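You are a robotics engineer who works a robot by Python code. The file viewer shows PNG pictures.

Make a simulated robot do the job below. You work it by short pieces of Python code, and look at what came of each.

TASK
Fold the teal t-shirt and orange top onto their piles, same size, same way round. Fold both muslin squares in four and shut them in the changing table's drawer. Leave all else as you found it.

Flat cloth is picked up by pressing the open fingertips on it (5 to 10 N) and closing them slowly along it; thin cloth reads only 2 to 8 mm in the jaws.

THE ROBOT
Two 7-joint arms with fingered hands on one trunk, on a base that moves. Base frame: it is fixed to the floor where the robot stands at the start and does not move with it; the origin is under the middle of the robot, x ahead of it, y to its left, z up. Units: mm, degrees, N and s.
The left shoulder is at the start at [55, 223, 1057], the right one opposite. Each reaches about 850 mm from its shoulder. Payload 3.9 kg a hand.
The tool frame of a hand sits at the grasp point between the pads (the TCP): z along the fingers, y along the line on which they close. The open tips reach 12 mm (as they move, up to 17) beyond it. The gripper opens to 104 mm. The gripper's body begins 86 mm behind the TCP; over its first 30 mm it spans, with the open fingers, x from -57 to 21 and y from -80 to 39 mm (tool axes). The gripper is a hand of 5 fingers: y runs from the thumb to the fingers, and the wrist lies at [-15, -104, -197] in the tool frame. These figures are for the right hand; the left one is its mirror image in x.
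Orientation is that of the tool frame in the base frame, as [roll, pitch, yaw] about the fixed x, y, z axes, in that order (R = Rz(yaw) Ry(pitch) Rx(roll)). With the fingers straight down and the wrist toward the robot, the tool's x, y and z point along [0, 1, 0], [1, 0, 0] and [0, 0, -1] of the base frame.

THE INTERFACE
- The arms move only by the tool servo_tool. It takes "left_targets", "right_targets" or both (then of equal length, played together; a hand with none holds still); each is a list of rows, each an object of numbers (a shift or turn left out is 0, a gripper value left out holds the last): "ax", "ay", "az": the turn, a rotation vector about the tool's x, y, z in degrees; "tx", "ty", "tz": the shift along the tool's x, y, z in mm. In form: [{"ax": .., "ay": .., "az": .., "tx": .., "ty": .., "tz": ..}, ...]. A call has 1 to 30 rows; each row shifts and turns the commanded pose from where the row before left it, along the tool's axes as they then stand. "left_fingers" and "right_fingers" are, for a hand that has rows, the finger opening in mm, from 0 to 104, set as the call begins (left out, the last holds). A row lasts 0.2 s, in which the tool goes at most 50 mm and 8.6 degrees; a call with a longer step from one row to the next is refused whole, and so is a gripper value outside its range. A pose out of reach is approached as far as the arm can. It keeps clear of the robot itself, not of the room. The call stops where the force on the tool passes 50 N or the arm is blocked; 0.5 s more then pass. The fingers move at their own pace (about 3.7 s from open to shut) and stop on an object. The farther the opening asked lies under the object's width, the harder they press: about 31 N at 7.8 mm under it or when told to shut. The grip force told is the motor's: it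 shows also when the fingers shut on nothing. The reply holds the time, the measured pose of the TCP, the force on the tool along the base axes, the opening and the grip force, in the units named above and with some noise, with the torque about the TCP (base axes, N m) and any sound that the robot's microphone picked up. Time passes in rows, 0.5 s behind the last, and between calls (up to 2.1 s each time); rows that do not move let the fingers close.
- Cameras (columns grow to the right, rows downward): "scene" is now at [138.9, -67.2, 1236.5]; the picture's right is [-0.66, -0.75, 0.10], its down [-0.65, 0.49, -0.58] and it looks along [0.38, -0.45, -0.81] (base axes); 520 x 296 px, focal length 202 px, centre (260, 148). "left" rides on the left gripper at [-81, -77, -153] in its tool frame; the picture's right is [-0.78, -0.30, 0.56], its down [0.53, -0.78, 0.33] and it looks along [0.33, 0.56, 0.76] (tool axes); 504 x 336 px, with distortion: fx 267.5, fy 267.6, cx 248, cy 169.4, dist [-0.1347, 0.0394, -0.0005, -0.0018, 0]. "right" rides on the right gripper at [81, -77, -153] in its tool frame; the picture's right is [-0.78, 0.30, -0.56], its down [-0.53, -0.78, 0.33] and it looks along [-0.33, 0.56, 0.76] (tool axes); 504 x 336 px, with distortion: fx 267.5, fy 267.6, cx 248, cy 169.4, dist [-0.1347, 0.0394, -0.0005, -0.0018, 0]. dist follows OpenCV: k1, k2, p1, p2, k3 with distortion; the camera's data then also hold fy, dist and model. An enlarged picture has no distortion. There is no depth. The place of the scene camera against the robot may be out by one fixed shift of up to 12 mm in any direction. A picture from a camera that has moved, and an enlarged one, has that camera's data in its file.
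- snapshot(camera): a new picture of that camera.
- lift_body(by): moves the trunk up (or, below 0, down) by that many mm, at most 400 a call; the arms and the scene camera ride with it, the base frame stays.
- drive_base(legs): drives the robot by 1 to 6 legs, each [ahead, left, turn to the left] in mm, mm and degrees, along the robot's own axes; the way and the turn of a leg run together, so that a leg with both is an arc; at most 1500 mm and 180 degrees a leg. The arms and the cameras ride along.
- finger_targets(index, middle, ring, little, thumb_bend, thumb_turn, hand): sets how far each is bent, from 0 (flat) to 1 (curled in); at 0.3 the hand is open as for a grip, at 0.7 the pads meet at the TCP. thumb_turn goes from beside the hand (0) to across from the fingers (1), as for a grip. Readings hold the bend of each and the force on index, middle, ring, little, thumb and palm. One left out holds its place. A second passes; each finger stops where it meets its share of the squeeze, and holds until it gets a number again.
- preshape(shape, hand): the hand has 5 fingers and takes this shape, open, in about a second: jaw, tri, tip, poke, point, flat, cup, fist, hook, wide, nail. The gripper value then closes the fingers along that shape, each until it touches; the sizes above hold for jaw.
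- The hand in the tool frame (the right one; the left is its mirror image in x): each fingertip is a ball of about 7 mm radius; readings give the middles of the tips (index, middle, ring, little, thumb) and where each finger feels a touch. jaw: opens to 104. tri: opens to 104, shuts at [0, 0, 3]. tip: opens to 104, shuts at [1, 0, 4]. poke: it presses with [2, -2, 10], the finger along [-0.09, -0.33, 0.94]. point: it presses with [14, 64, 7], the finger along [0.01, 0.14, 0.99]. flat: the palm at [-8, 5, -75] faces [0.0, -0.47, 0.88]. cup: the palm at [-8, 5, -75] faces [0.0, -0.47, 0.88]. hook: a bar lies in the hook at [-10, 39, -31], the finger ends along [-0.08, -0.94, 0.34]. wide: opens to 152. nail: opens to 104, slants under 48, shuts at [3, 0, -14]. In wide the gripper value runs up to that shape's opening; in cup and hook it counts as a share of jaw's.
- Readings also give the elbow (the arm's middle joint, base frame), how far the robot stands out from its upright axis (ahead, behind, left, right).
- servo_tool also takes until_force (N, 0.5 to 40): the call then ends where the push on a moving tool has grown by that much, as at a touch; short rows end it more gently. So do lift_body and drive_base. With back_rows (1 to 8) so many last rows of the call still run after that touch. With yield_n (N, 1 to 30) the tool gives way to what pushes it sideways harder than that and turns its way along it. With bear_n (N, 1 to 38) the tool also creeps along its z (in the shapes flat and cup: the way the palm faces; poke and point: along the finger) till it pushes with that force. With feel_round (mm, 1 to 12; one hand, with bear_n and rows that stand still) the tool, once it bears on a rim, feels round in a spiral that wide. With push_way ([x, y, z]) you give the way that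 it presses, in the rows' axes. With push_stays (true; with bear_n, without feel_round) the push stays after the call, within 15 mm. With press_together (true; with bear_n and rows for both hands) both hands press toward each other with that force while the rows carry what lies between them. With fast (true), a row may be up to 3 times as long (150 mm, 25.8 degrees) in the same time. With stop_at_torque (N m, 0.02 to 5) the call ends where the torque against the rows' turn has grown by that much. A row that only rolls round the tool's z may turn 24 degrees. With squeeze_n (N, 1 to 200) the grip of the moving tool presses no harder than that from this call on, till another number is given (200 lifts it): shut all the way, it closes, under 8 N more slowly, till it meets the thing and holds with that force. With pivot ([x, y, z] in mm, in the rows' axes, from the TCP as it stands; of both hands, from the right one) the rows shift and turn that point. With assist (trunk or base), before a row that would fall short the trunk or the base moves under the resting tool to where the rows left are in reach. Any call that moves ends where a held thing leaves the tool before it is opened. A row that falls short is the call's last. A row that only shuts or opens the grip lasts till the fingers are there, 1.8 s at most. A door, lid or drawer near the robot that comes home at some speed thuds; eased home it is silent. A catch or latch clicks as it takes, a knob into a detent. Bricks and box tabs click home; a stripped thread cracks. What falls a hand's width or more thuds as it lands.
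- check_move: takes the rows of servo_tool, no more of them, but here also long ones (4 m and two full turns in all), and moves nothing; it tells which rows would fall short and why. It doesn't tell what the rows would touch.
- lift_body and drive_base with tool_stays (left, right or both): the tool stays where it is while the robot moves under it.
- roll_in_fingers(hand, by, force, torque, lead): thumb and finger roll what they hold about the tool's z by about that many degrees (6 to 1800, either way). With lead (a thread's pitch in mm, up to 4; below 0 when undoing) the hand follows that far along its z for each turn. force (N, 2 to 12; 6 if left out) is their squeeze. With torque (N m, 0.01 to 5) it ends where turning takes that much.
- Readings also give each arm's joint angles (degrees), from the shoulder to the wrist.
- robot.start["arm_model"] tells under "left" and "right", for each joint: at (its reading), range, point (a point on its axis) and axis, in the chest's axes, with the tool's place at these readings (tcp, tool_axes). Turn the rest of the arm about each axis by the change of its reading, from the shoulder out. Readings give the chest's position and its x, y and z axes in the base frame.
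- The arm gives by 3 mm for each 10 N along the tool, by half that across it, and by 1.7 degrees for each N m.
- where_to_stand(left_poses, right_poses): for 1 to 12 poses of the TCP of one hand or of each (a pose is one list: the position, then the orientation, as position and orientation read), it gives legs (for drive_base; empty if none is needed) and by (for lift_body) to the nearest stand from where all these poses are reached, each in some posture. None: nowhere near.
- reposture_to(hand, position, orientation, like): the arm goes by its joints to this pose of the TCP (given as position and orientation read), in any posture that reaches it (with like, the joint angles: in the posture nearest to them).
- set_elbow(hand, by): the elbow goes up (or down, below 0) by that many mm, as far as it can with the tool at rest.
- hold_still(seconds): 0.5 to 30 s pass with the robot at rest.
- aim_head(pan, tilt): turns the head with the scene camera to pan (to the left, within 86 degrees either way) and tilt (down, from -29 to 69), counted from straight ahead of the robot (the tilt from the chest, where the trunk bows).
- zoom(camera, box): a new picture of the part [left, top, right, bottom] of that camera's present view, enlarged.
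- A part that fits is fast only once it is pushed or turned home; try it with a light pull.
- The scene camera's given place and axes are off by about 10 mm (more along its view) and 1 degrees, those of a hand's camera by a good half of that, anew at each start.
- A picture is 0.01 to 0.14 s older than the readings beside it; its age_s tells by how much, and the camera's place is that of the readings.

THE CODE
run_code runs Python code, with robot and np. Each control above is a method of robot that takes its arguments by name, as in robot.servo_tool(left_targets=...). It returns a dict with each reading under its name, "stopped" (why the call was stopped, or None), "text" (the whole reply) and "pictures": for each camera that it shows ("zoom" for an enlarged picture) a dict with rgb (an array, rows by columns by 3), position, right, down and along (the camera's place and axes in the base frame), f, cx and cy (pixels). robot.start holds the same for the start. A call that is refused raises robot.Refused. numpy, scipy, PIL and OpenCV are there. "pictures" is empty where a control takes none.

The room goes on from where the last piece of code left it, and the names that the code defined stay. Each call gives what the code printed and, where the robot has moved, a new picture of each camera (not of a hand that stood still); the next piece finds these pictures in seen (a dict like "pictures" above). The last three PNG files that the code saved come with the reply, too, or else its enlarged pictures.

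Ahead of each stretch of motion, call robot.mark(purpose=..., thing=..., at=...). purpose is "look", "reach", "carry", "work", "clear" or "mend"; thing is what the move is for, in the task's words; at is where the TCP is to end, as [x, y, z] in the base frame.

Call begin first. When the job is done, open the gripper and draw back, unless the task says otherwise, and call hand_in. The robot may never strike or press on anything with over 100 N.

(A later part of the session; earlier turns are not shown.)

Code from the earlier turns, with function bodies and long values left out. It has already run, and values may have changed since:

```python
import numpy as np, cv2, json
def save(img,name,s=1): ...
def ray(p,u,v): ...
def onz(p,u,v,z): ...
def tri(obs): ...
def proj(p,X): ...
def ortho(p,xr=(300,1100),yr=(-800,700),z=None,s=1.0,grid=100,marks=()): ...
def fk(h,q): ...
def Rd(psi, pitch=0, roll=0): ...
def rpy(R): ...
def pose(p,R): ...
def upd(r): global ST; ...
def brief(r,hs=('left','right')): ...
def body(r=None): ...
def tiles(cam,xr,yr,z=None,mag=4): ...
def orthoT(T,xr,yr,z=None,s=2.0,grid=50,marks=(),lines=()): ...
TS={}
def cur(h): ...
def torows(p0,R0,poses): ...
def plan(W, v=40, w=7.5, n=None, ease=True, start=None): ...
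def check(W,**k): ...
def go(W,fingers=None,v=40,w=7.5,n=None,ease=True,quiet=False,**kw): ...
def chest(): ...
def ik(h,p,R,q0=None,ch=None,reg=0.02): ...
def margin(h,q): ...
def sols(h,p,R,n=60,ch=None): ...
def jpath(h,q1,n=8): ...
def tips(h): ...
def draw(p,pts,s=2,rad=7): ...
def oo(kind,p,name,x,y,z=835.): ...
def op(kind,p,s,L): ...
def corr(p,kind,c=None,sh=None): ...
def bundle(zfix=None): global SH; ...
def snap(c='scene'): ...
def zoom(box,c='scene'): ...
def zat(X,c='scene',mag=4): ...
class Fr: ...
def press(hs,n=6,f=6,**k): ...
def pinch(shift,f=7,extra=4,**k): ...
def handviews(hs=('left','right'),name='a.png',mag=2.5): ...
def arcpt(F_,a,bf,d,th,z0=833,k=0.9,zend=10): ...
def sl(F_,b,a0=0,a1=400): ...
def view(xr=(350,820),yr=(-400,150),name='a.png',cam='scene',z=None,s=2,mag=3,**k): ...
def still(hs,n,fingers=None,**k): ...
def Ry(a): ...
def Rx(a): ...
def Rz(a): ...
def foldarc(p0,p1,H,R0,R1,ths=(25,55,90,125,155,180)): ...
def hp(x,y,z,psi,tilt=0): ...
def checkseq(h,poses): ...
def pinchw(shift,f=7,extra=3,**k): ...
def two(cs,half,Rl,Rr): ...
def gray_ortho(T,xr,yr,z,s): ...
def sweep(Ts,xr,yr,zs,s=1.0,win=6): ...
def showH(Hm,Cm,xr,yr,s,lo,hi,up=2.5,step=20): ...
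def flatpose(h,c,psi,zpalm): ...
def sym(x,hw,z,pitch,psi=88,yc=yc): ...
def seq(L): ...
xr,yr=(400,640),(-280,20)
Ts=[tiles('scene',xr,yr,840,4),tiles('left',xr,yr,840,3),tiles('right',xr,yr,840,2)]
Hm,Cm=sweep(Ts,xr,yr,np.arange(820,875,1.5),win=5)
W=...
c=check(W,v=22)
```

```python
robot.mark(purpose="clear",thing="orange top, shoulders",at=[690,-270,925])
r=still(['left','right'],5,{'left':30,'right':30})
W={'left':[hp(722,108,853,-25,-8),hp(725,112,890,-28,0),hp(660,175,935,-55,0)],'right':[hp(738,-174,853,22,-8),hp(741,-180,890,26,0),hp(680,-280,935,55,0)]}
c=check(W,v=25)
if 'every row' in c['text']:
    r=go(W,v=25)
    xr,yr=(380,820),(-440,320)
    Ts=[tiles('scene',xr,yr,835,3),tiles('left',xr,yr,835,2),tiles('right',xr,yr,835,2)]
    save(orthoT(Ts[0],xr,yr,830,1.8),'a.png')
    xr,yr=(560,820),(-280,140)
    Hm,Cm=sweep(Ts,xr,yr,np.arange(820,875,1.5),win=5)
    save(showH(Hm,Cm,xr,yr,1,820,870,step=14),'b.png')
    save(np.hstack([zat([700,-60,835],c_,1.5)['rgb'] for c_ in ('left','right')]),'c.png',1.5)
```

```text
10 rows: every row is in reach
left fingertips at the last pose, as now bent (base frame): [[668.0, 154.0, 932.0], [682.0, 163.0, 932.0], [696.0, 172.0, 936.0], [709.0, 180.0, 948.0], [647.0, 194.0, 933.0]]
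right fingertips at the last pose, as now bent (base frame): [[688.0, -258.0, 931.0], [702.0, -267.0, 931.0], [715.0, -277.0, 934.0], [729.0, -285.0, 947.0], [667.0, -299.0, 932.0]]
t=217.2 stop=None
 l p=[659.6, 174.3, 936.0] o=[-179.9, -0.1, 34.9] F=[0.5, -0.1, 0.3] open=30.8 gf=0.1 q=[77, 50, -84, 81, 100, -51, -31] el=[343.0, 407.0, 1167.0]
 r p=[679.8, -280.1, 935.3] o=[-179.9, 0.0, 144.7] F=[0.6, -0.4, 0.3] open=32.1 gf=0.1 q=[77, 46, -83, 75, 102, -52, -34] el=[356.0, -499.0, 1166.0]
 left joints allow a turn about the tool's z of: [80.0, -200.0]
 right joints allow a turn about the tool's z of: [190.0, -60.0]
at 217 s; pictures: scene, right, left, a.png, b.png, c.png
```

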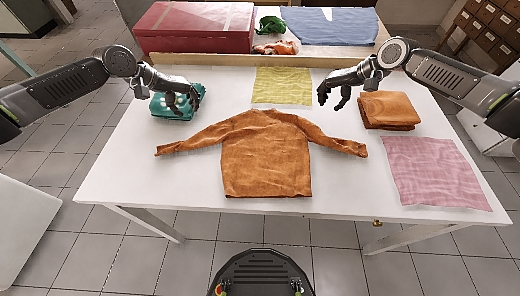

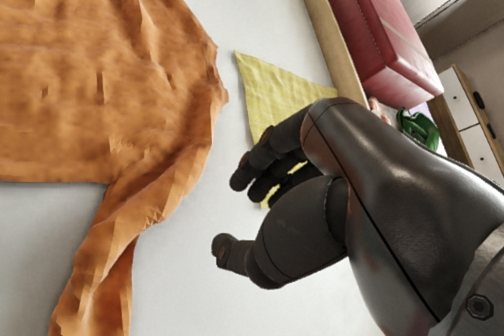

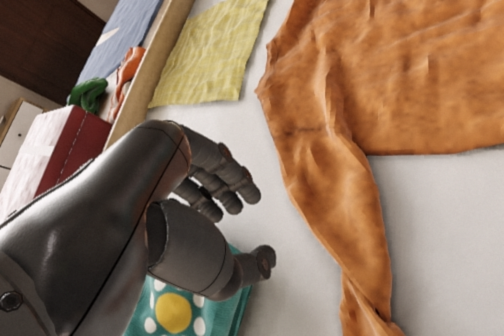

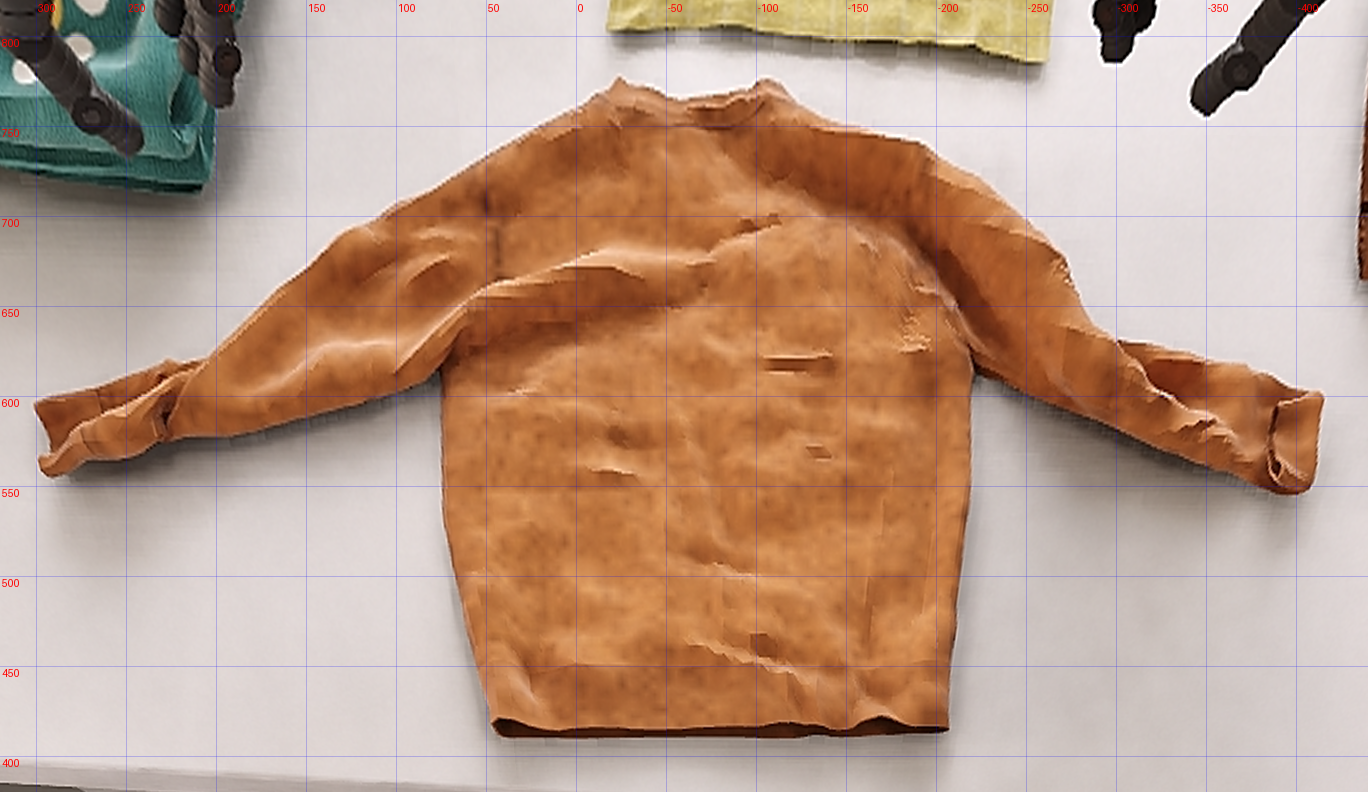

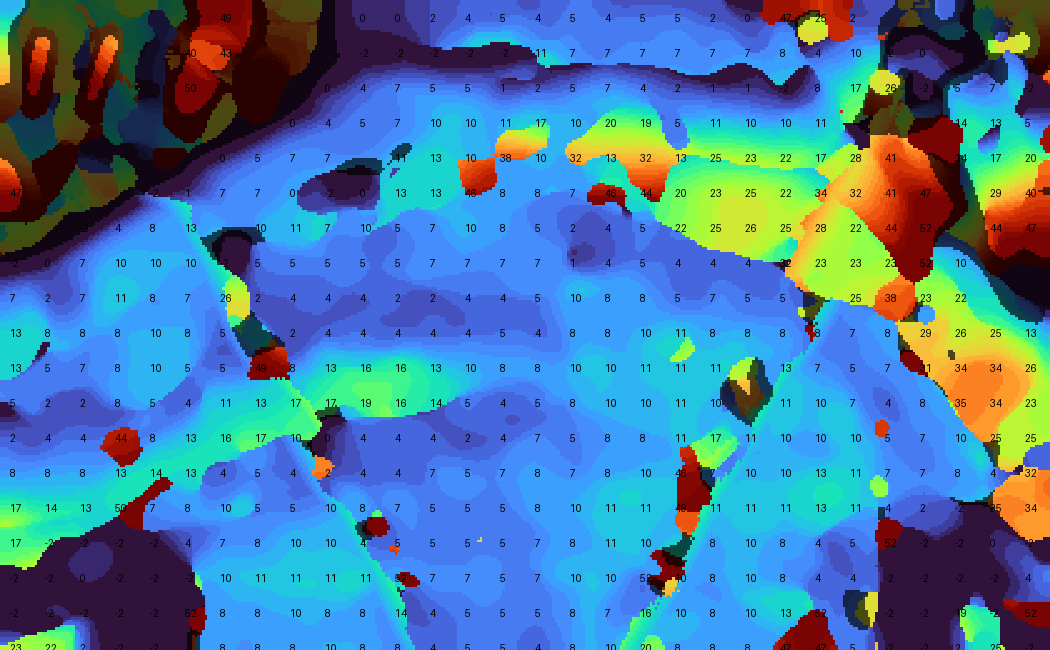

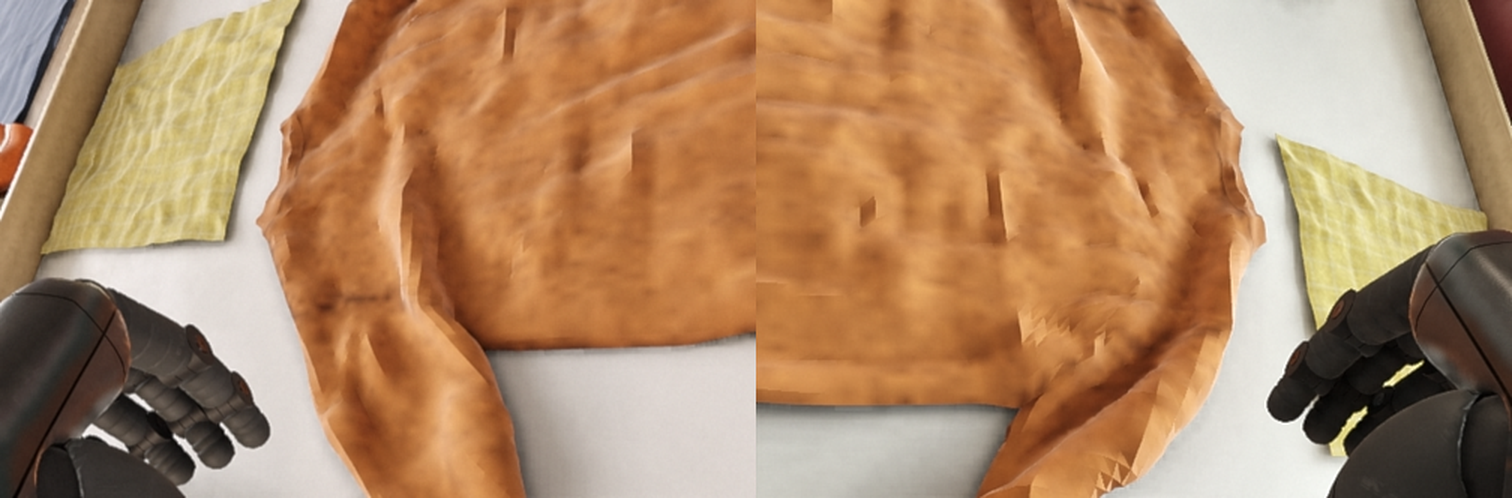

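```python
A=[corr(p,'scene') for p in TS['shirt0']];B=[corr(p,'right') for p in TS['opR']];C=tiles('scene',(640,900),(-670,-400),860,4)
xr,yr=(630,890),(-670,-400)
Hm,Cm=sweep([A,B,C],xr,yr,np.arange(820,900,2),win=6)
save(np.hstack([showH(Hm,Cm,xr,yr,1,820,895,up=2,step=18),orthoT(B,xr,yr,868,2),orthoT(B,xr,yr,828,2)]),'a.png')
```

```text
at 217 s; pictures: a.png
```

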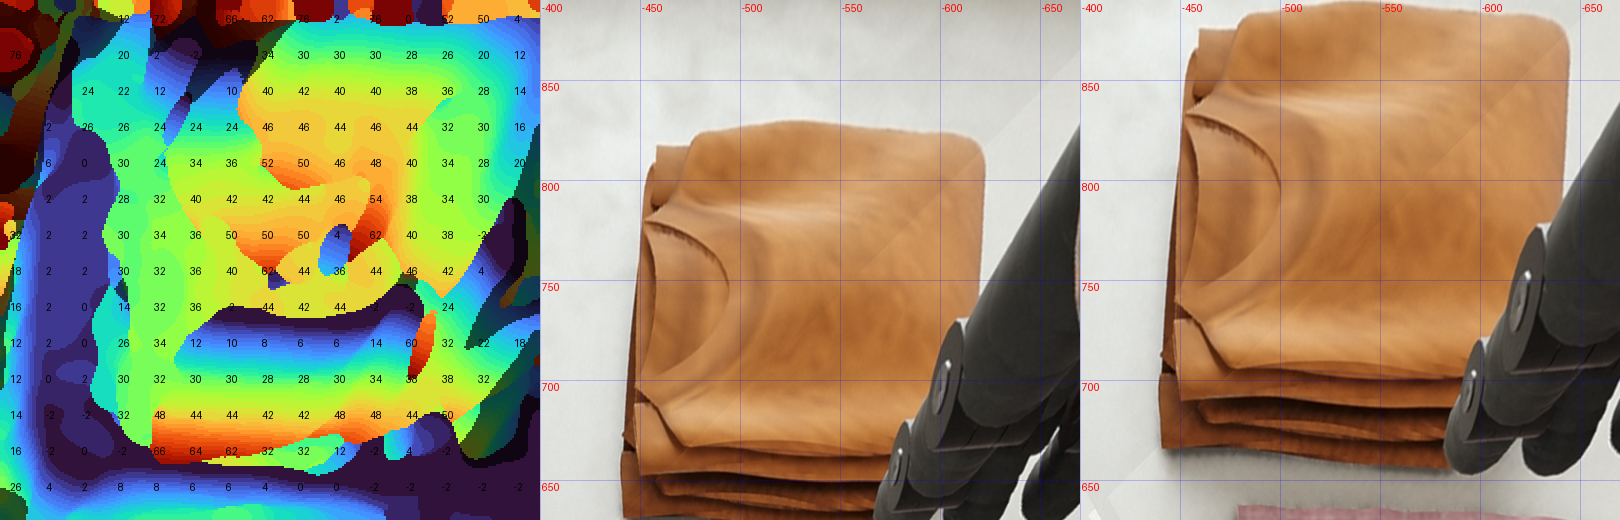

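```python
OF=Fr([411,-80],2)
robot.mark(purpose="reach",thing="orange top, cuffs",at=[577,-380,834])
W={'left':[hp(600,255,925,-110),hp(578,272,875,-132),hp(578,272,842,-135)],'right':[hp(610,-360,925,110),hp(577,-380,875,132),hp(577,-380,842,135)]}
c=check(W)
for h in W: print(ik(h,*W[h][-1]))
if 'every row' in c['text']:
    r=go(W,fingers={'left':40,'right':42})
    r=press(['left','right'],n=4)
    handviews(name='a.png',mag=2)
```

```text
14 rows: every row is in reach
left fingertips at the last pose, as now bent (base frame): [[558.0, 261.0, 838.0], [570.0, 249.0, 838.0], [582.0, 236.0, 842.0], [592.0, 225.0, 854.0], [594.0, 289.0, 839.0]]
right fingertips at the last pose, as now bent (base frame): [[557.0, -369.0, 838.0], [568.0, -356.0, 838.0], [580.0, -345.0, 841.0], [590.0, -332.0, 854.0], [593.0, -396.0, 839.0]]
(array([  69.1399752 ,   39.19169334,  -82.05371913,   48.35414582,
        110.72151737,  -97.19836488, -127.89849067]), np.float64(0.033524409631866675), array([ 372.48128901,  362.79111953, 1122.83099044]))
(array([  69.29807952,   39.01521033,  -82.57401501,   47.45811558,
        111.07649985,  -97.31788372, -128.92014498]), np.float64(0.03163235388375996), array([ 371.54115541, -465.76458317, 1124.5883062 ]))
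t=221.3 stop=None
 l p=[578.8, 272.2, 842.2] o=[-179.9, 0.1, -44.8] F=[-0.5, -0.5, -0.2] open=40.0 gf=0.1 q=[70, 40, -84, 48, 112, -97, -128] el=[372.0, 362.0, 1127.0]
 r p=[577.8, -379.3, 841.4] o=[179.8, -0.2, -135.0] F=[0.3, -1.1, 0.4] open=43.0 gf=0.1 q=[69, 39, -82, 48, 110, -98, -128] el=[371.0, -467.0, 1123.0]
 left joints allow a turn about the tool's z of: [60.0, -100.0]
 right joints allow a turn about the tool's z of: [100.0, -50.0]
t=222.6 stop=None
 l p=[578.5, 272.1, 833.5] o=[-179.9, 0.1, -44.8] F=[0.5, -0.2, 1.5] open=40.1 gf=0.0 q=[69, 39, -84, 47, 112, -96, -129] el=[372.0, 359.0, 1122.0]
 r p=[577.4, -379.7, 833.1] o=[179.9, -0.1, -135.1] F=[0.7, -1.1, 1.8] open=43.2 gf=0.1 q=[68, 38, -82, 47, 110, -97, -129] el=[371.0, -464.0, 1119.0]
 left_mean force: [-0.1, -0.36, 0.55]
 right_mean force: [0.53, -1.01, 0.65]
 left joints allow a turn about the tool's z of: [50.0, -90.0]
 right joints allow a turn about the tool's z of: [100.0, -50.0]
   left [0.0, 0.0, 0.0, 0.0, 0.0, 0.0] [[-6.4, 27.8, 4.6], [10.5, 27.0, 4.2], [27.3, 28.0, -0.5], [43.3, 30.1, -11.8], [0.2, -28.1, 3.0]]
   right [0.0, 0.0, 0.1, 0.0, 0.0, 0.0] [[6.2, 27.9, 3.6], [-11.2, 28.8, 4.4], [-27.1, 28.9, 0.7], [-43.0, 31.0, -11.5], [-0.7, -29.5, 3.7]]
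at 223 s; pictures: scene, right, left, a.png
```

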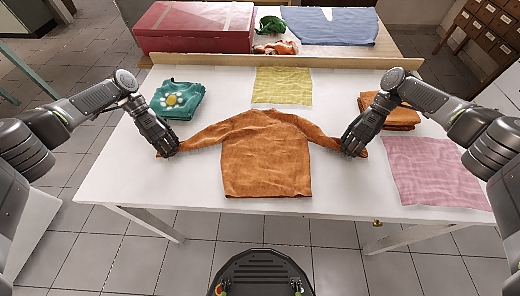

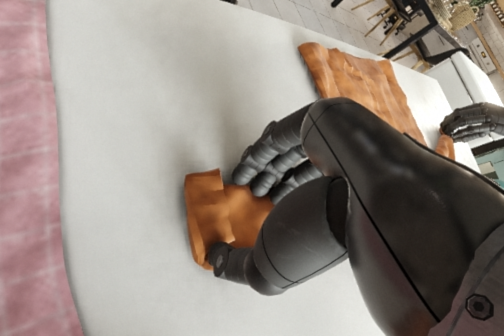

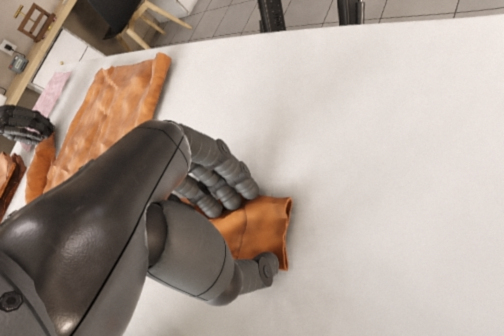

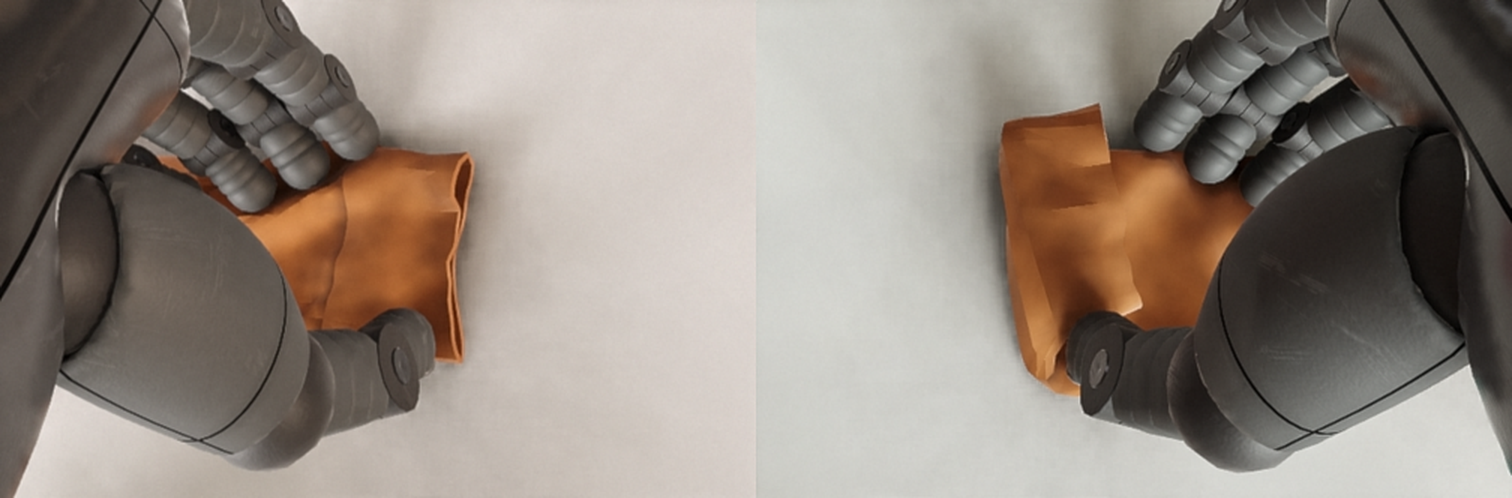

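```python
r=pinchw({'left':[0,0],'right':[0,0]},extra=2)
robot.mark(purpose="work",thing="orange top, fold sleeves onto the back",at=OF(142,5,852).tolist())
def op_(F_,a,b,z,psi,tilt=0): return (F_(a,b,z),Ry(-tilt)@Rd(psi))
W={'right':[op_(OF,148,-280,895,118),op_(OF,140,-205,950,90),op_(OF,138,-115,955,60),op_(OF,140,-35,905,35),op_(OF,143,0,853,22)],
   'left':[op_(OF,172,342,860,-130),op_(OF,160,322,900,-120),op_(OF,150,285,940,-105),op_(OF,142,245,968,-92),op_(OF,138,205,980,-80)]}
c=check(W,v=28)
if 'every row' in c['text']:
    r=go(W,v=28)
    view(xr=(380,820),yr=(-340,220),z=832,s=2,mag=3)
    handviews(name='b.png',mag=1)
```

```text
t=227.1 stop=None
 l p=[578.9, 272.7, 832.8] o=[-179.9, 0.0, -44.8] F=[-0.5, 0.3, 6.8] open=0.0 gf=31.0 q=[69, 38, -84, 46, 112, -96, -129] el=[373.0, 358.0, 1122.0]
 r p=[578.3, -379.6, 832.8] o=[-180.0, 0.1, -135.1] F=[2.0, -1.5, 8.6] open=0.0 gf=31.1 q=[68, 38, -82, 46, 110, -97, -130] el=[372.0, -463.0, 1119.0]
 left_mean force: [-0.51, 0.32, 6.62]
 right_mean force: [1.77, -1.07, 6.42]
 left joints allow a turn about the tool's z of: [50.0, -90.0]
 right joints allow a turn about the tool's z of: [100.0, -50.0]
   left [0.1, 0.0, 0.1, 0.0, 0.1, 0.1] [[-6.9, 5.8, 5.2], [12.8, 2.7, 2.8], [28.1, 0.5, 1.5], [43.4, 3.0, -12.0], [0.5, -10.6, 2.9]]
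   right [0.0, 0.0, 0.0, 0.0, 0.0, 0.0] [[5.9, 3.0, 4.3], [-7.6, 3.2, 4.4], [-26.8, -0.3, -0.2], [-42.9, 2.1, -11.5], [1.1, -12.4, 2.8]]
20 rows: every row is in reach
left fingertips at the last pose, as now bent (base frame): [[536.0, 124.0, 972.0], [554.0, 129.0, 974.0], [569.0, 135.0, 976.0], [584.0, 135.0, 989.0], [540.0, 140.0, 974.0]]
right fingertips at the last pose, as now bent (base frame): [[552.0, -69.0, 846.0], [557.0, -82.0, 846.0], [562.0, -100.0, 850.0], [570.0, -115.0, 862.0], [540.0, -79.0, 847.0]]
t=232.4 stop=None
 r p=[550.9, -75.4, 849.5] o=[-179.9, 0.0, 112.4] F=[0.2, -1.0, 0.2] open=0.0 gf=31.0 q=[61, 30, -87, 107, 30, -67, 63] el=[378.0, -421.0, 1075.0]
 l p=[541.4, 129.6, 976.6] o=[179.7, 0.3, 9.7] F=[-0.2, -0.3, -0.2] open=0.0 gf=30.9 q=[76, 58, -79, 103, 106, -61, -41] el=[310.0, 435.0, 1174.0]
 left joints allow a turn about the tool's z of: [150.0, -180.0]
 right joints allow a turn about the tool's z of: [130.0, -200.0]
at 232 s; pictures: scene, right, left, a.png, b.png
```

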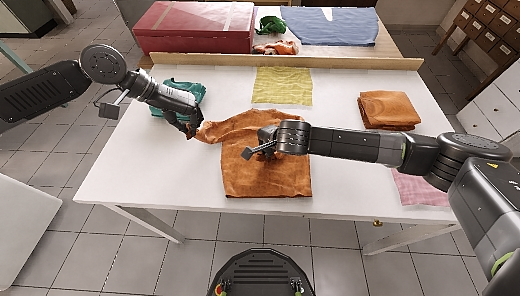

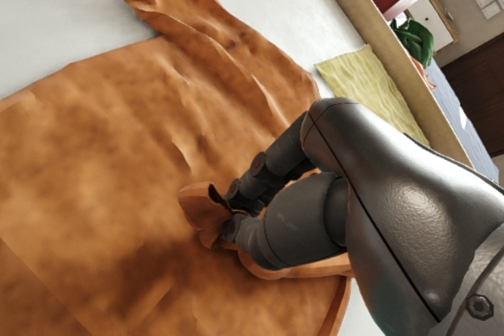

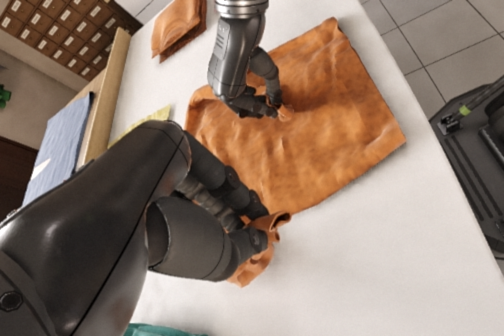

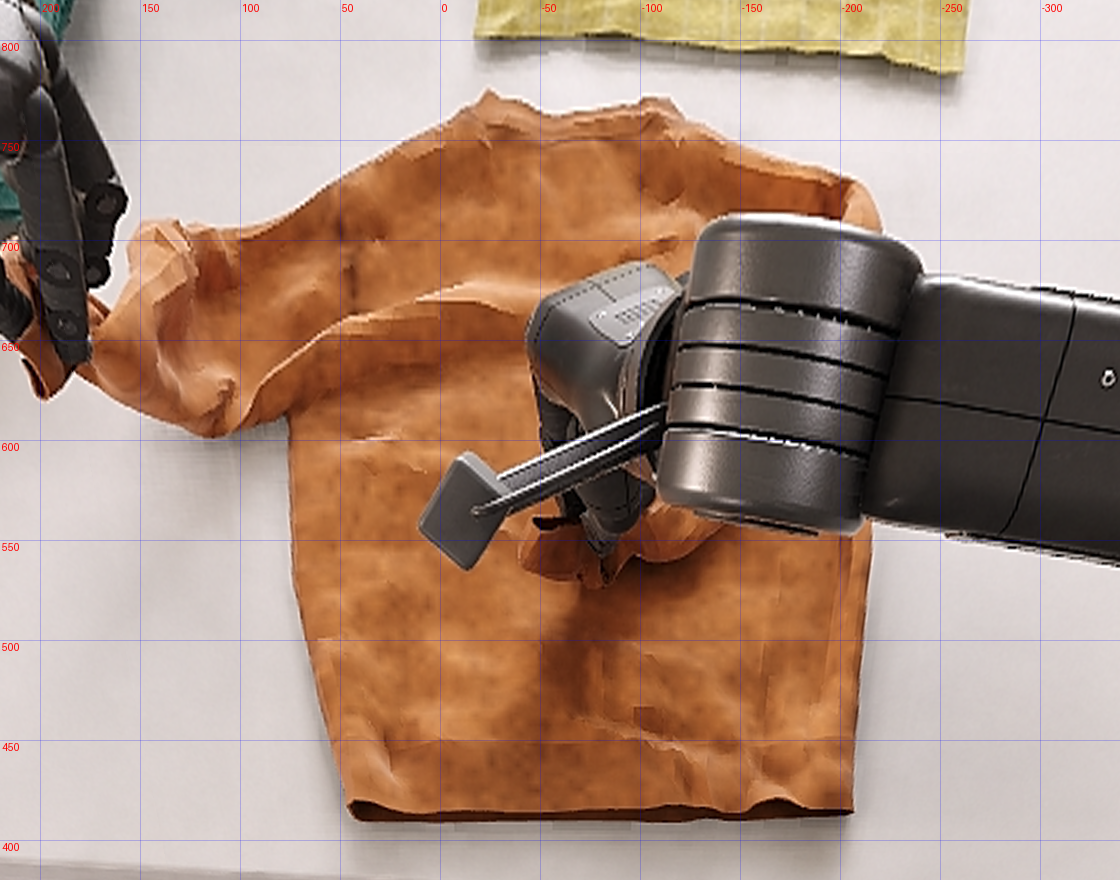

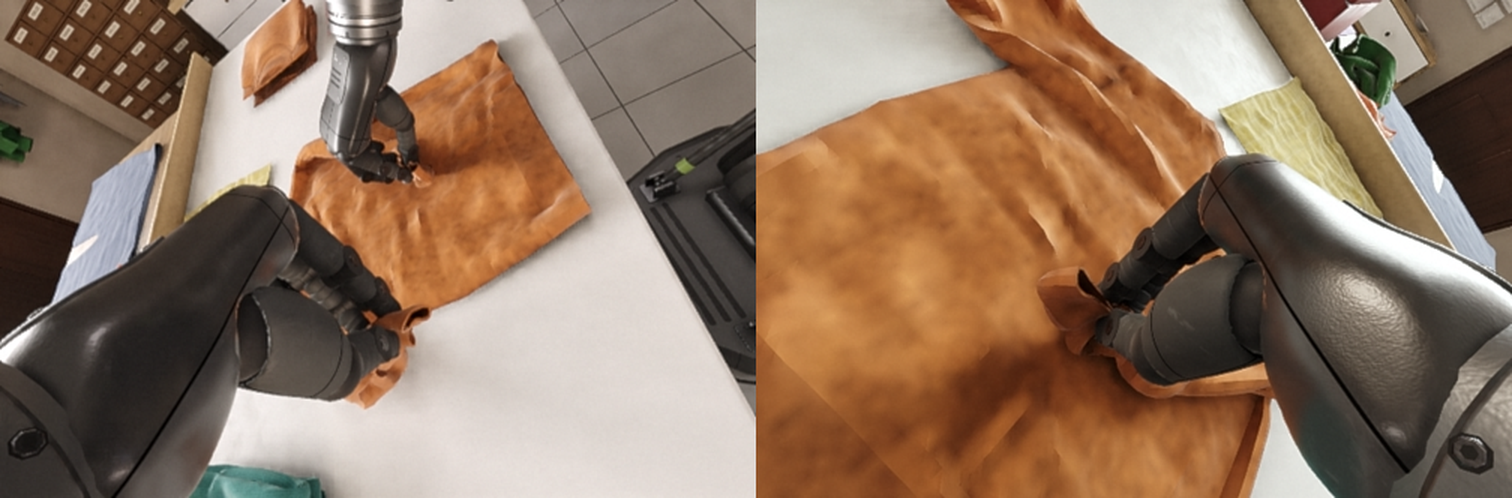

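```python
r=still(['right'],6,{'right':34})
W={'right':[op_(OF,143,0,885,22),op_(OF,160,-90,930,45),op_(OF,200,-180,930,68),op_(OF,240,-225,925,85)],
   'left':[op_(OF,138,185,982,-74),op_(OF,136,110,968,-55),op_(OF,134,25,915,-33),op_(OF,134,-15,858,-18)]}
c=check(W,v=28)
if 'every row' in c['text']:
    r=go(W,v=28)
    view(xr=(380,820),yr=(-340,220),z=832,s=2,mag=3)
    handviews(name='b.png',mag=1)
```

```text
14 rows: every row is in reach
left fingertips at the last pose, as now bent (base frame): [[549.0, -97.0, 852.0], [554.0, -78.0, 853.0], [555.0, -63.0, 856.0], [561.0, -50.0, 869.0], [537.0, -86.0, 854.0]]
right fingertips at the last pose, as now bent (base frame): [[655.0, -272.0, 921.0], [672.0, -274.0, 921.0], [689.0, -275.0, 924.0], [704.0, -275.0, 937.0], [656.0, -322.0, 922.0]]
t=238.3 stop=None
 r p=[658.8, -297.9, 925.2] o=[179.9, -0.5, 174.8] F=[0.5, -1.2, 0.0] open=34.4 gf=0.0 q=[73, 41, -75, 60, 112, -74, -73] el=[371.0, -477.0, 1146.0]
 l p=[546.9, -90.3, 856.8] o=[-179.9, -0.4, 72.0] F=[-0.1, -0.2, 0.0] open=0.0 gf=30.9 q=[65, 19, -90, 103, 29, -74, 73] el=[407.0, 255.0, 1079.0]
 left joints allow a turn about the tool's z of: [200.0, -120.0]
 right joints allow a turn about the tool's z of: [230.0, -40.0]
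at 238 s; pictures: scene, right, left, a.png, b.png
```

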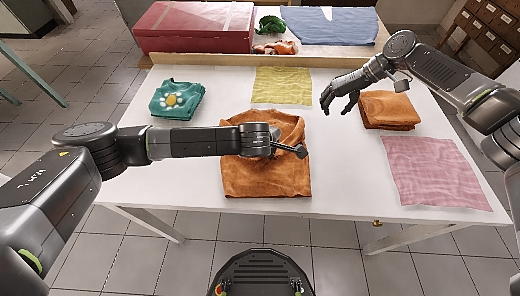

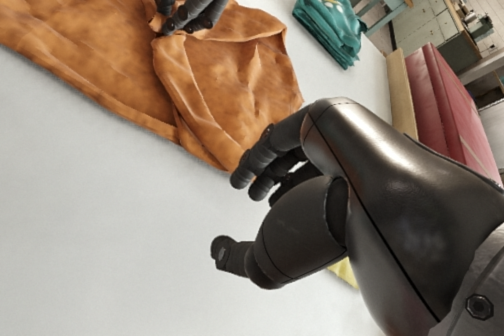

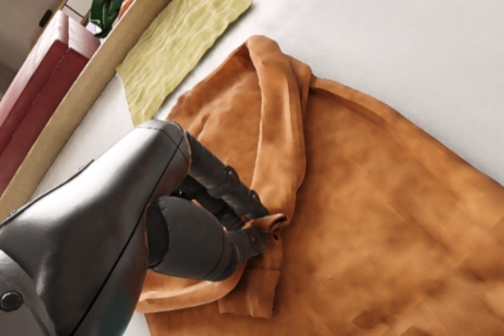

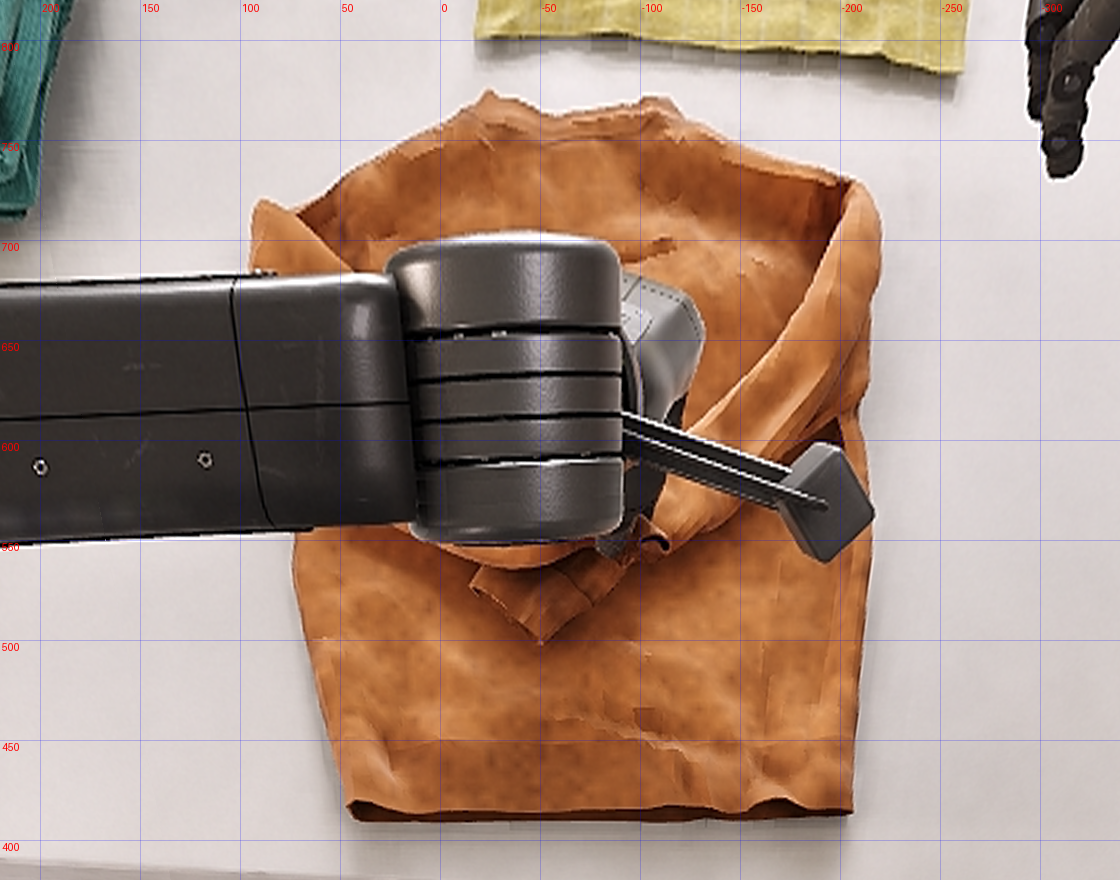

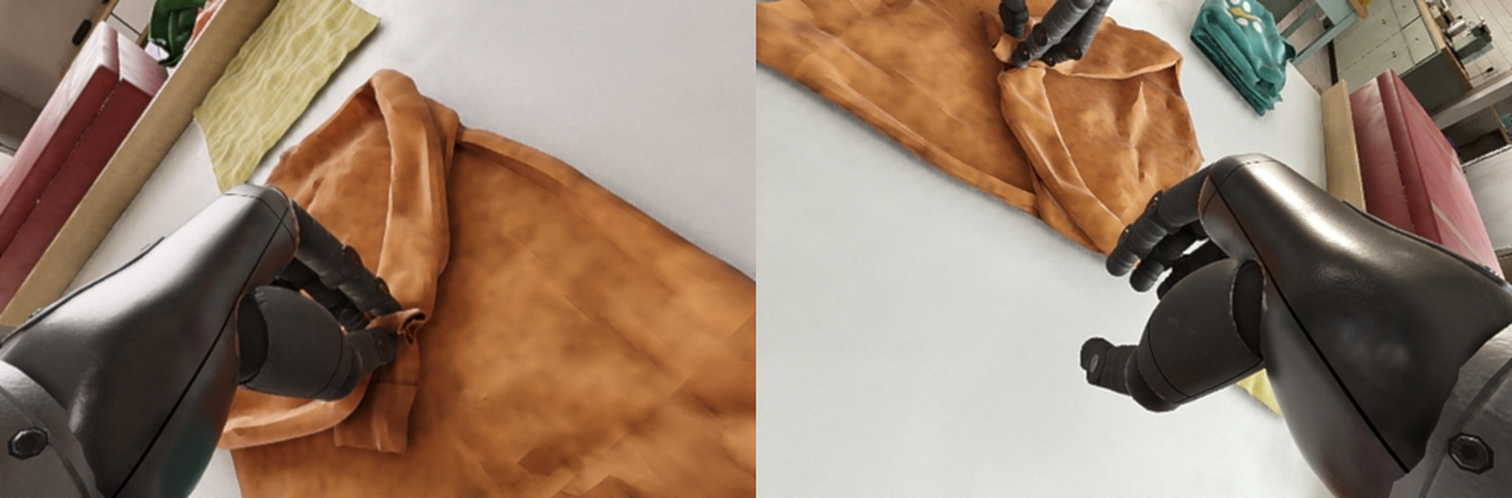

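```python
r=go({'left':[op_(OF,118,-26,852,-14)]},n=3,quiet=True)
robot.mark(purpose="clear",thing="orange top, left cuff",at=OF(25,-110,905).tolist())
r=still(['left'],6,{'left':34})
robot.mark(purpose="reach",thing="orange top, right hem corner",at=OF(25,-110,905).tolist())
W={'left':[op_(OF,116,-26,885,-16),op_(OF,70,-60,910,-50),op_(OF,22,-105,905,-88)]}
c=check(W)
if 'every row' in c['text']:
    r=go(W,fingers={'left':23})
    xr,yr=(380,820),(-300,160)
    Ts=[tiles('scene',xr,yr,835,3),tiles('right',xr,yr,835,2)]
    save(orthoT(Ts[0],xr,yr,834,2),'a.png');save(orthoT(Ts[1],xr,yr,834,2),'b.png')
```

```text
13 rows: every row is in reach
left fingertips at the last pose, as now bent (base frame): [[431.0, -209.0, 901.0], [448.0, -208.0, 901.0], [464.0, -209.0, 904.0], [479.0, -210.0, 918.0], [435.0, -160.0, 902.0]]
t=245.0 stop=None
 l p=[436.4, -185.0, 905.1] o=[179.9, -0.2, 2.2] F=[-0.2, -0.2, -0.1] open=20.4 gf=0.1 q=[76, 13, -96, 103, 70, -48, 5] el=[435.0, 223.0, 1136.0]
 left joints allow a turn about the tool's z of: [130.0, -150.0]
at 245 s; pictures: scene, left, a.png, b.png
```

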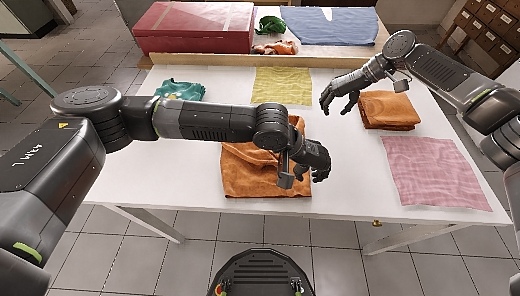

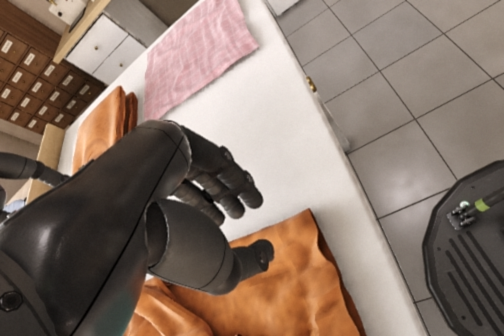

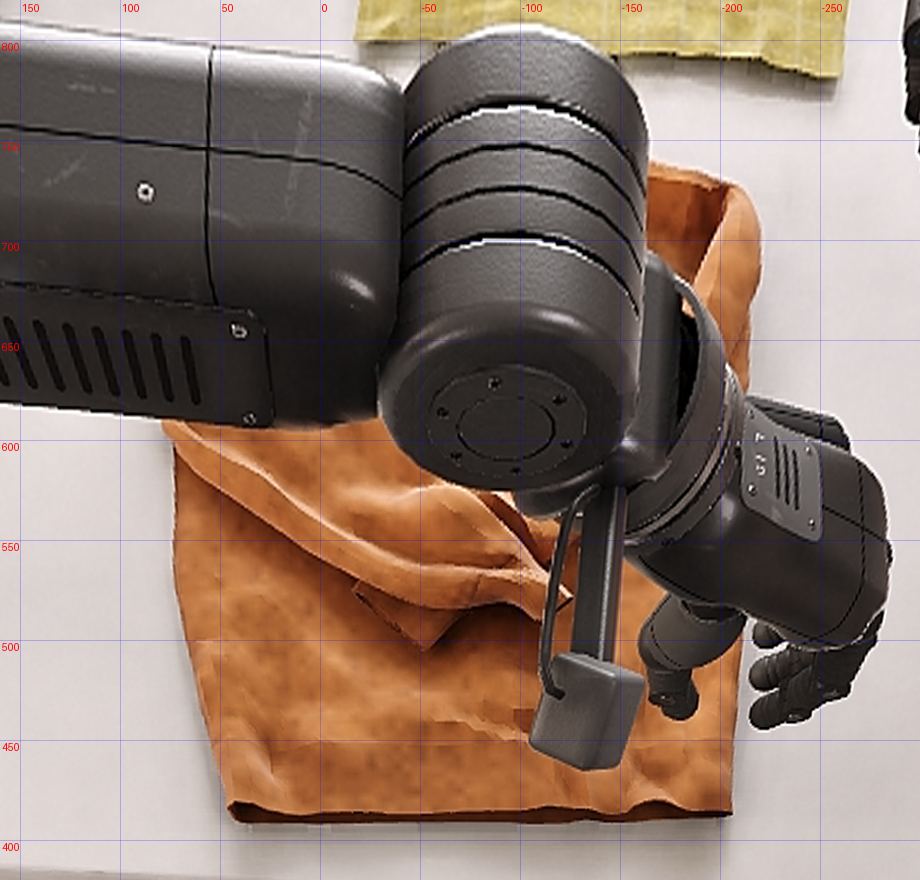

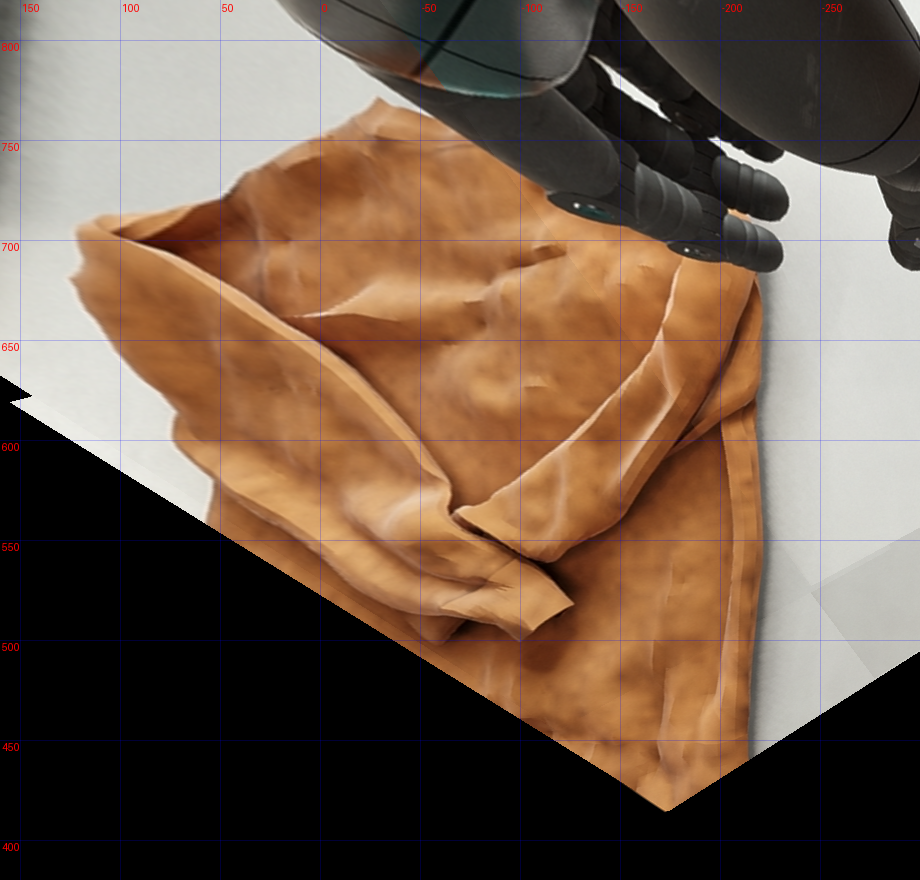

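```python
robot.mark(purpose="reach",thing="orange top, right edge",at=OF(258,-133,834).tolist())
RL,RR=Rd(-88),Rd(92)
W={'left':[(OF(36,-118,868),RL),(OF(36,-119,840),RL)],'right':[(OF(256,-138,890),RR),(OF(256,-133,842),RR)]}
c=check(W,v=30)
if 'every row' in c['text']:
    r=go(W,fingers={'right':23},v=30)
    r=press(['left','right'],n=5)
    handviews(name='a.png',mag=2)
```

```text
6 rows: every row is in reach
left fingertips at the last pose, as now bent (base frame): [[446.0, -216.0, 836.0], [463.0, -216.0, 836.0], [479.0, -215.0, 839.0], [495.0, -217.0, 852.0], [450.0, -178.0, 837.0]]
right fingertips at the last pose, as now bent (base frame): [[665.0, -179.0, 837.0], [682.0, -179.0, 837.0], [699.0, -178.0, 840.0], [714.0, -176.0, 854.0], [673.0, -228.0, 838.0]]
t=246.5 stop=None
 l p=[450.9, -197.0, 840.1] o=[-179.9, 0.0, 2.1] F=[-0.1, -0.2, 0.2] open=20.4 gf=0.1 q=[71, 9, -100, 93, 69, -42, -1] el=[428.0, 203.0, 1104.0]
 r p=[672.8, -203.9, 841.6] o=[-180.0, 0.1, -177.9] F=[0.1, -0.5, 0.5] open=23.5 gf=0.0 q=[69, 25, -78, 46, 111, -69, -82] el=[407.0, -395.0, 1108.0]
 left joints allow a turn about the tool's z of: [100.0, -140.0]
 right joints allow a turn about the tool's z of: [200.0, -20.0]
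t=248.1 stop=None
 l p=[450.1, -197.1, 833.2] o=[-179.9, 0.0, 2.2] F=[-0.3, 0.4, 6.5] open=20.7 gf=0.1 q=[70, 9, -100, 92, 69, -42, -1] el=[427.0, 202.0, 1100.0]
 r p=[672.4, -203.6, 834.6] o=[179.9, 0.2, -178.0] F=[0.2, -1.2, 4.7] open=25.2 gf=11.3 q=[68, 24, -77, 45, 111, -69, -83] el=[407.0, -391.0, 1104.0]
 left_mean force: [-0.1, 0.05, 3.3]
 right_mean force: [0.02, -0.77, 2.14]
 left joints allow a turn about the tool's z of: [90.0, -130.0]
 right joints allow a turn about the tool's z of: [200.0, -20.0]
   left [0.0, 0.0, 0.0, 0.1, 0.0, 0.0] [[-6.4, 17.7, 4.3], [10.9, 18.9, 4.1], [27.2, 18.6, 0.6], [43.0, 20.3, -12.0], [-0.3, -19.1, 2.9]]
   right [0.1, 0.0, 0.0, 0.1, 0.1, 0.1] [[7.1, 18.5, 2.9], [-10.6, 18.6, 3.8], [-28.3, 17.9, 0.5], [-43.4, 19.7, -11.5], [-0.1, -19.4, 3.2]]
at 248 s; pictures: scene, right, left, a.png
```

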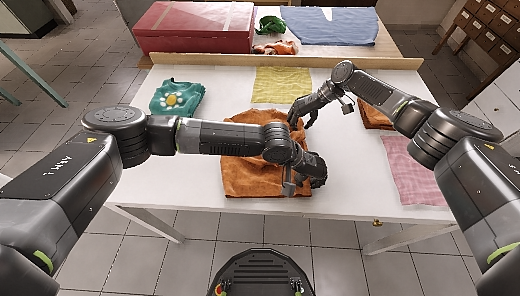

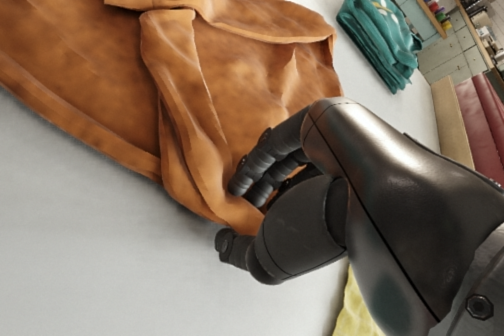

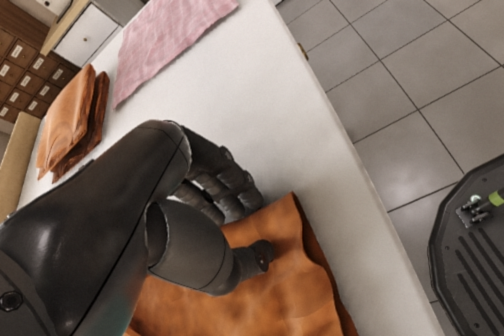

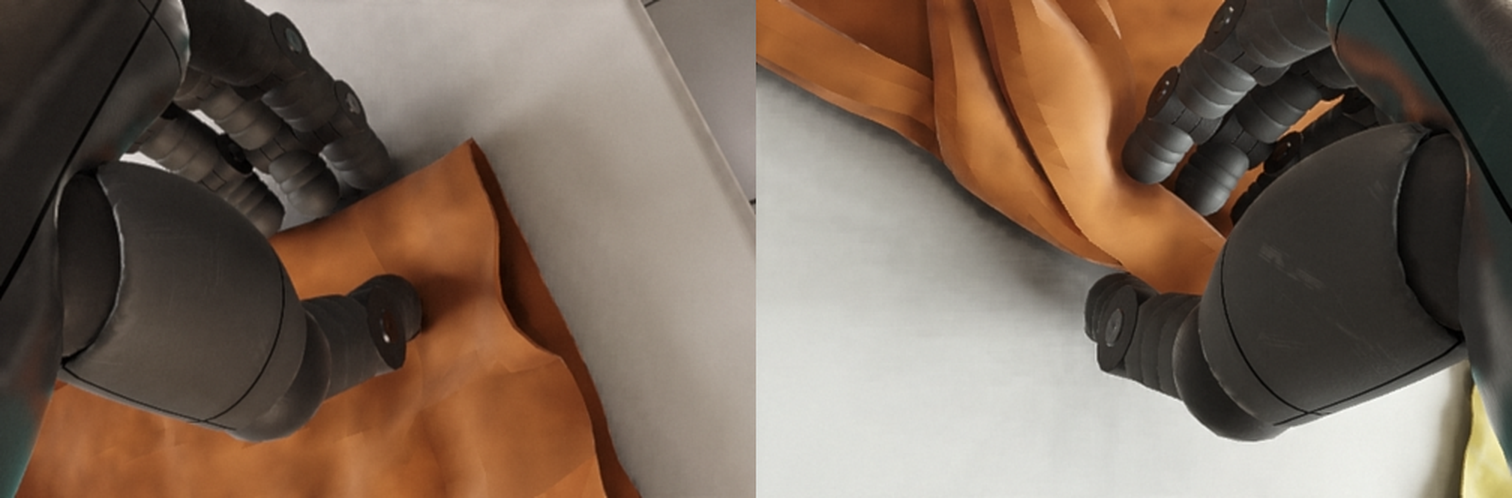

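```python
robot.mark(purpose="work",thing="orange top, fold right side in",at=OF(256,-38,853).tolist())
r=pinch({'left':-10,'right':10},extra=3)
handviews(name='c.png',mag=2)
bl=OF.inv(cur('left')[0])[1];br=OF.inv(cur('right')[0])[1];print(bl,br)
ths=[25,55,85,115,145,180]
W={'left':[(arcpt(OF,36,-72,bl+72,t,k=1.0,zend=15),Rd(-88,30*t/180)) for t in ths],'right':[(arcpt(OF,256,-80,br+80,t,k=1.05,zend=22),Rd(92,-30*t/180)) for t in ths]}
c=check(W,v=18)
if 'every row' in c['text']:
    r=go(W,v=18,w=5)
    view(xr=(380,820),yr=(-300,160),z=834,lines=[sl(OF,-84,0,365),sl(OF,84,0,365)]);handviews(name='b.png',mag=1.2)
```

```text
t=250.3 stop=None
 l p=[449.9, -187.7, 832.7] o=[-180.0, -0.1, 2.1] F=[0.2, 0.1, 5.4] open=0.0 gf=30.8 q=[70, 11, -100, 93, 69, -41, -2] el=[425.0, 211.0, 1100.0]
 r p=[671.3, -193.3, 833.6] o=[179.8, 0.2, -177.9] F=[-1.8, -1.0, 7.6] open=5.1 gf=30.9 q=[68, 23, -77, 45, 110, -68, -82] el=[408.0, -386.0, 1102.0]
 left_mean force: [-0.35, 0.18, 5.78]
 right_mean force: [-0.52, -1.37, 7.37]
 left joints allow a turn about the tool's z of: [100.0, -140.0]
 right joints allow a turn about the tool's z of: [200.0, -20.0]
   left [0.0, 0.0, 0.0, 0.1, 0.1, 0.0] [[-6.9, 2.9, 4.1], [9.5, 3.3, 4.8], [27.4, 0.4, -0.2], [43.0, 2.5, -12.0], [1.2, -5.9, 2.8]]
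   right [0.1, 0.0, 0.1, 0.0, 0.1, 0.0] [[2.7, 13.0, 3.9], [-10.9, 10.2, 4.7], [-28.2, 5.1, 0.9], [-42.1, 7.0, -12.1], [2.1, -4.6, 0.6]]
-109.0 -122.3
9 rows: every row is in reach
left fingertips at the last pose, as now bent (base frame): [[442.0, -118.0, 843.0], [459.0, -118.0, 842.0], [477.0, -112.0, 845.0], [492.0, -108.0, 856.0], [450.0, -110.0, 839.0]]
right fingertips at the last pose, as now bent (base frame): [[665.0, -99.0, 840.0], [679.0, -101.0, 842.0], [696.0, -104.0, 847.0], [711.0, -95.0, 857.0], [667.0, -112.0, 853.0]]
t=253.7 stop=None
 l p=[448.7, -113.8, 845.2] o=[150.0, 0.2, 2.0] F=[0.1, -0.4, -0.2] open=0.0 gf=31.4 q=[50, 35, -86, 102, 110, -21, -62] el=[335.0, 343.0, 1039.0]
 r p=[668.0, -108.4, 851.0] o=[-149.9, 0.2, -177.8] F=[0.0, -0.7, 0.0] open=2.4 gf=31.4 q=[78, 3, -94, 42, 90, -73, -54] el=[441.0, -273.0, 1144.0]
 left joints allow a turn about the tool's z of: [260.0, -10.0]
 right joints allow a turn about the tool's z of: [140.0, -10.0]
at 254 s; pictures: scene, right, left, c.png, a.png, b.png
```

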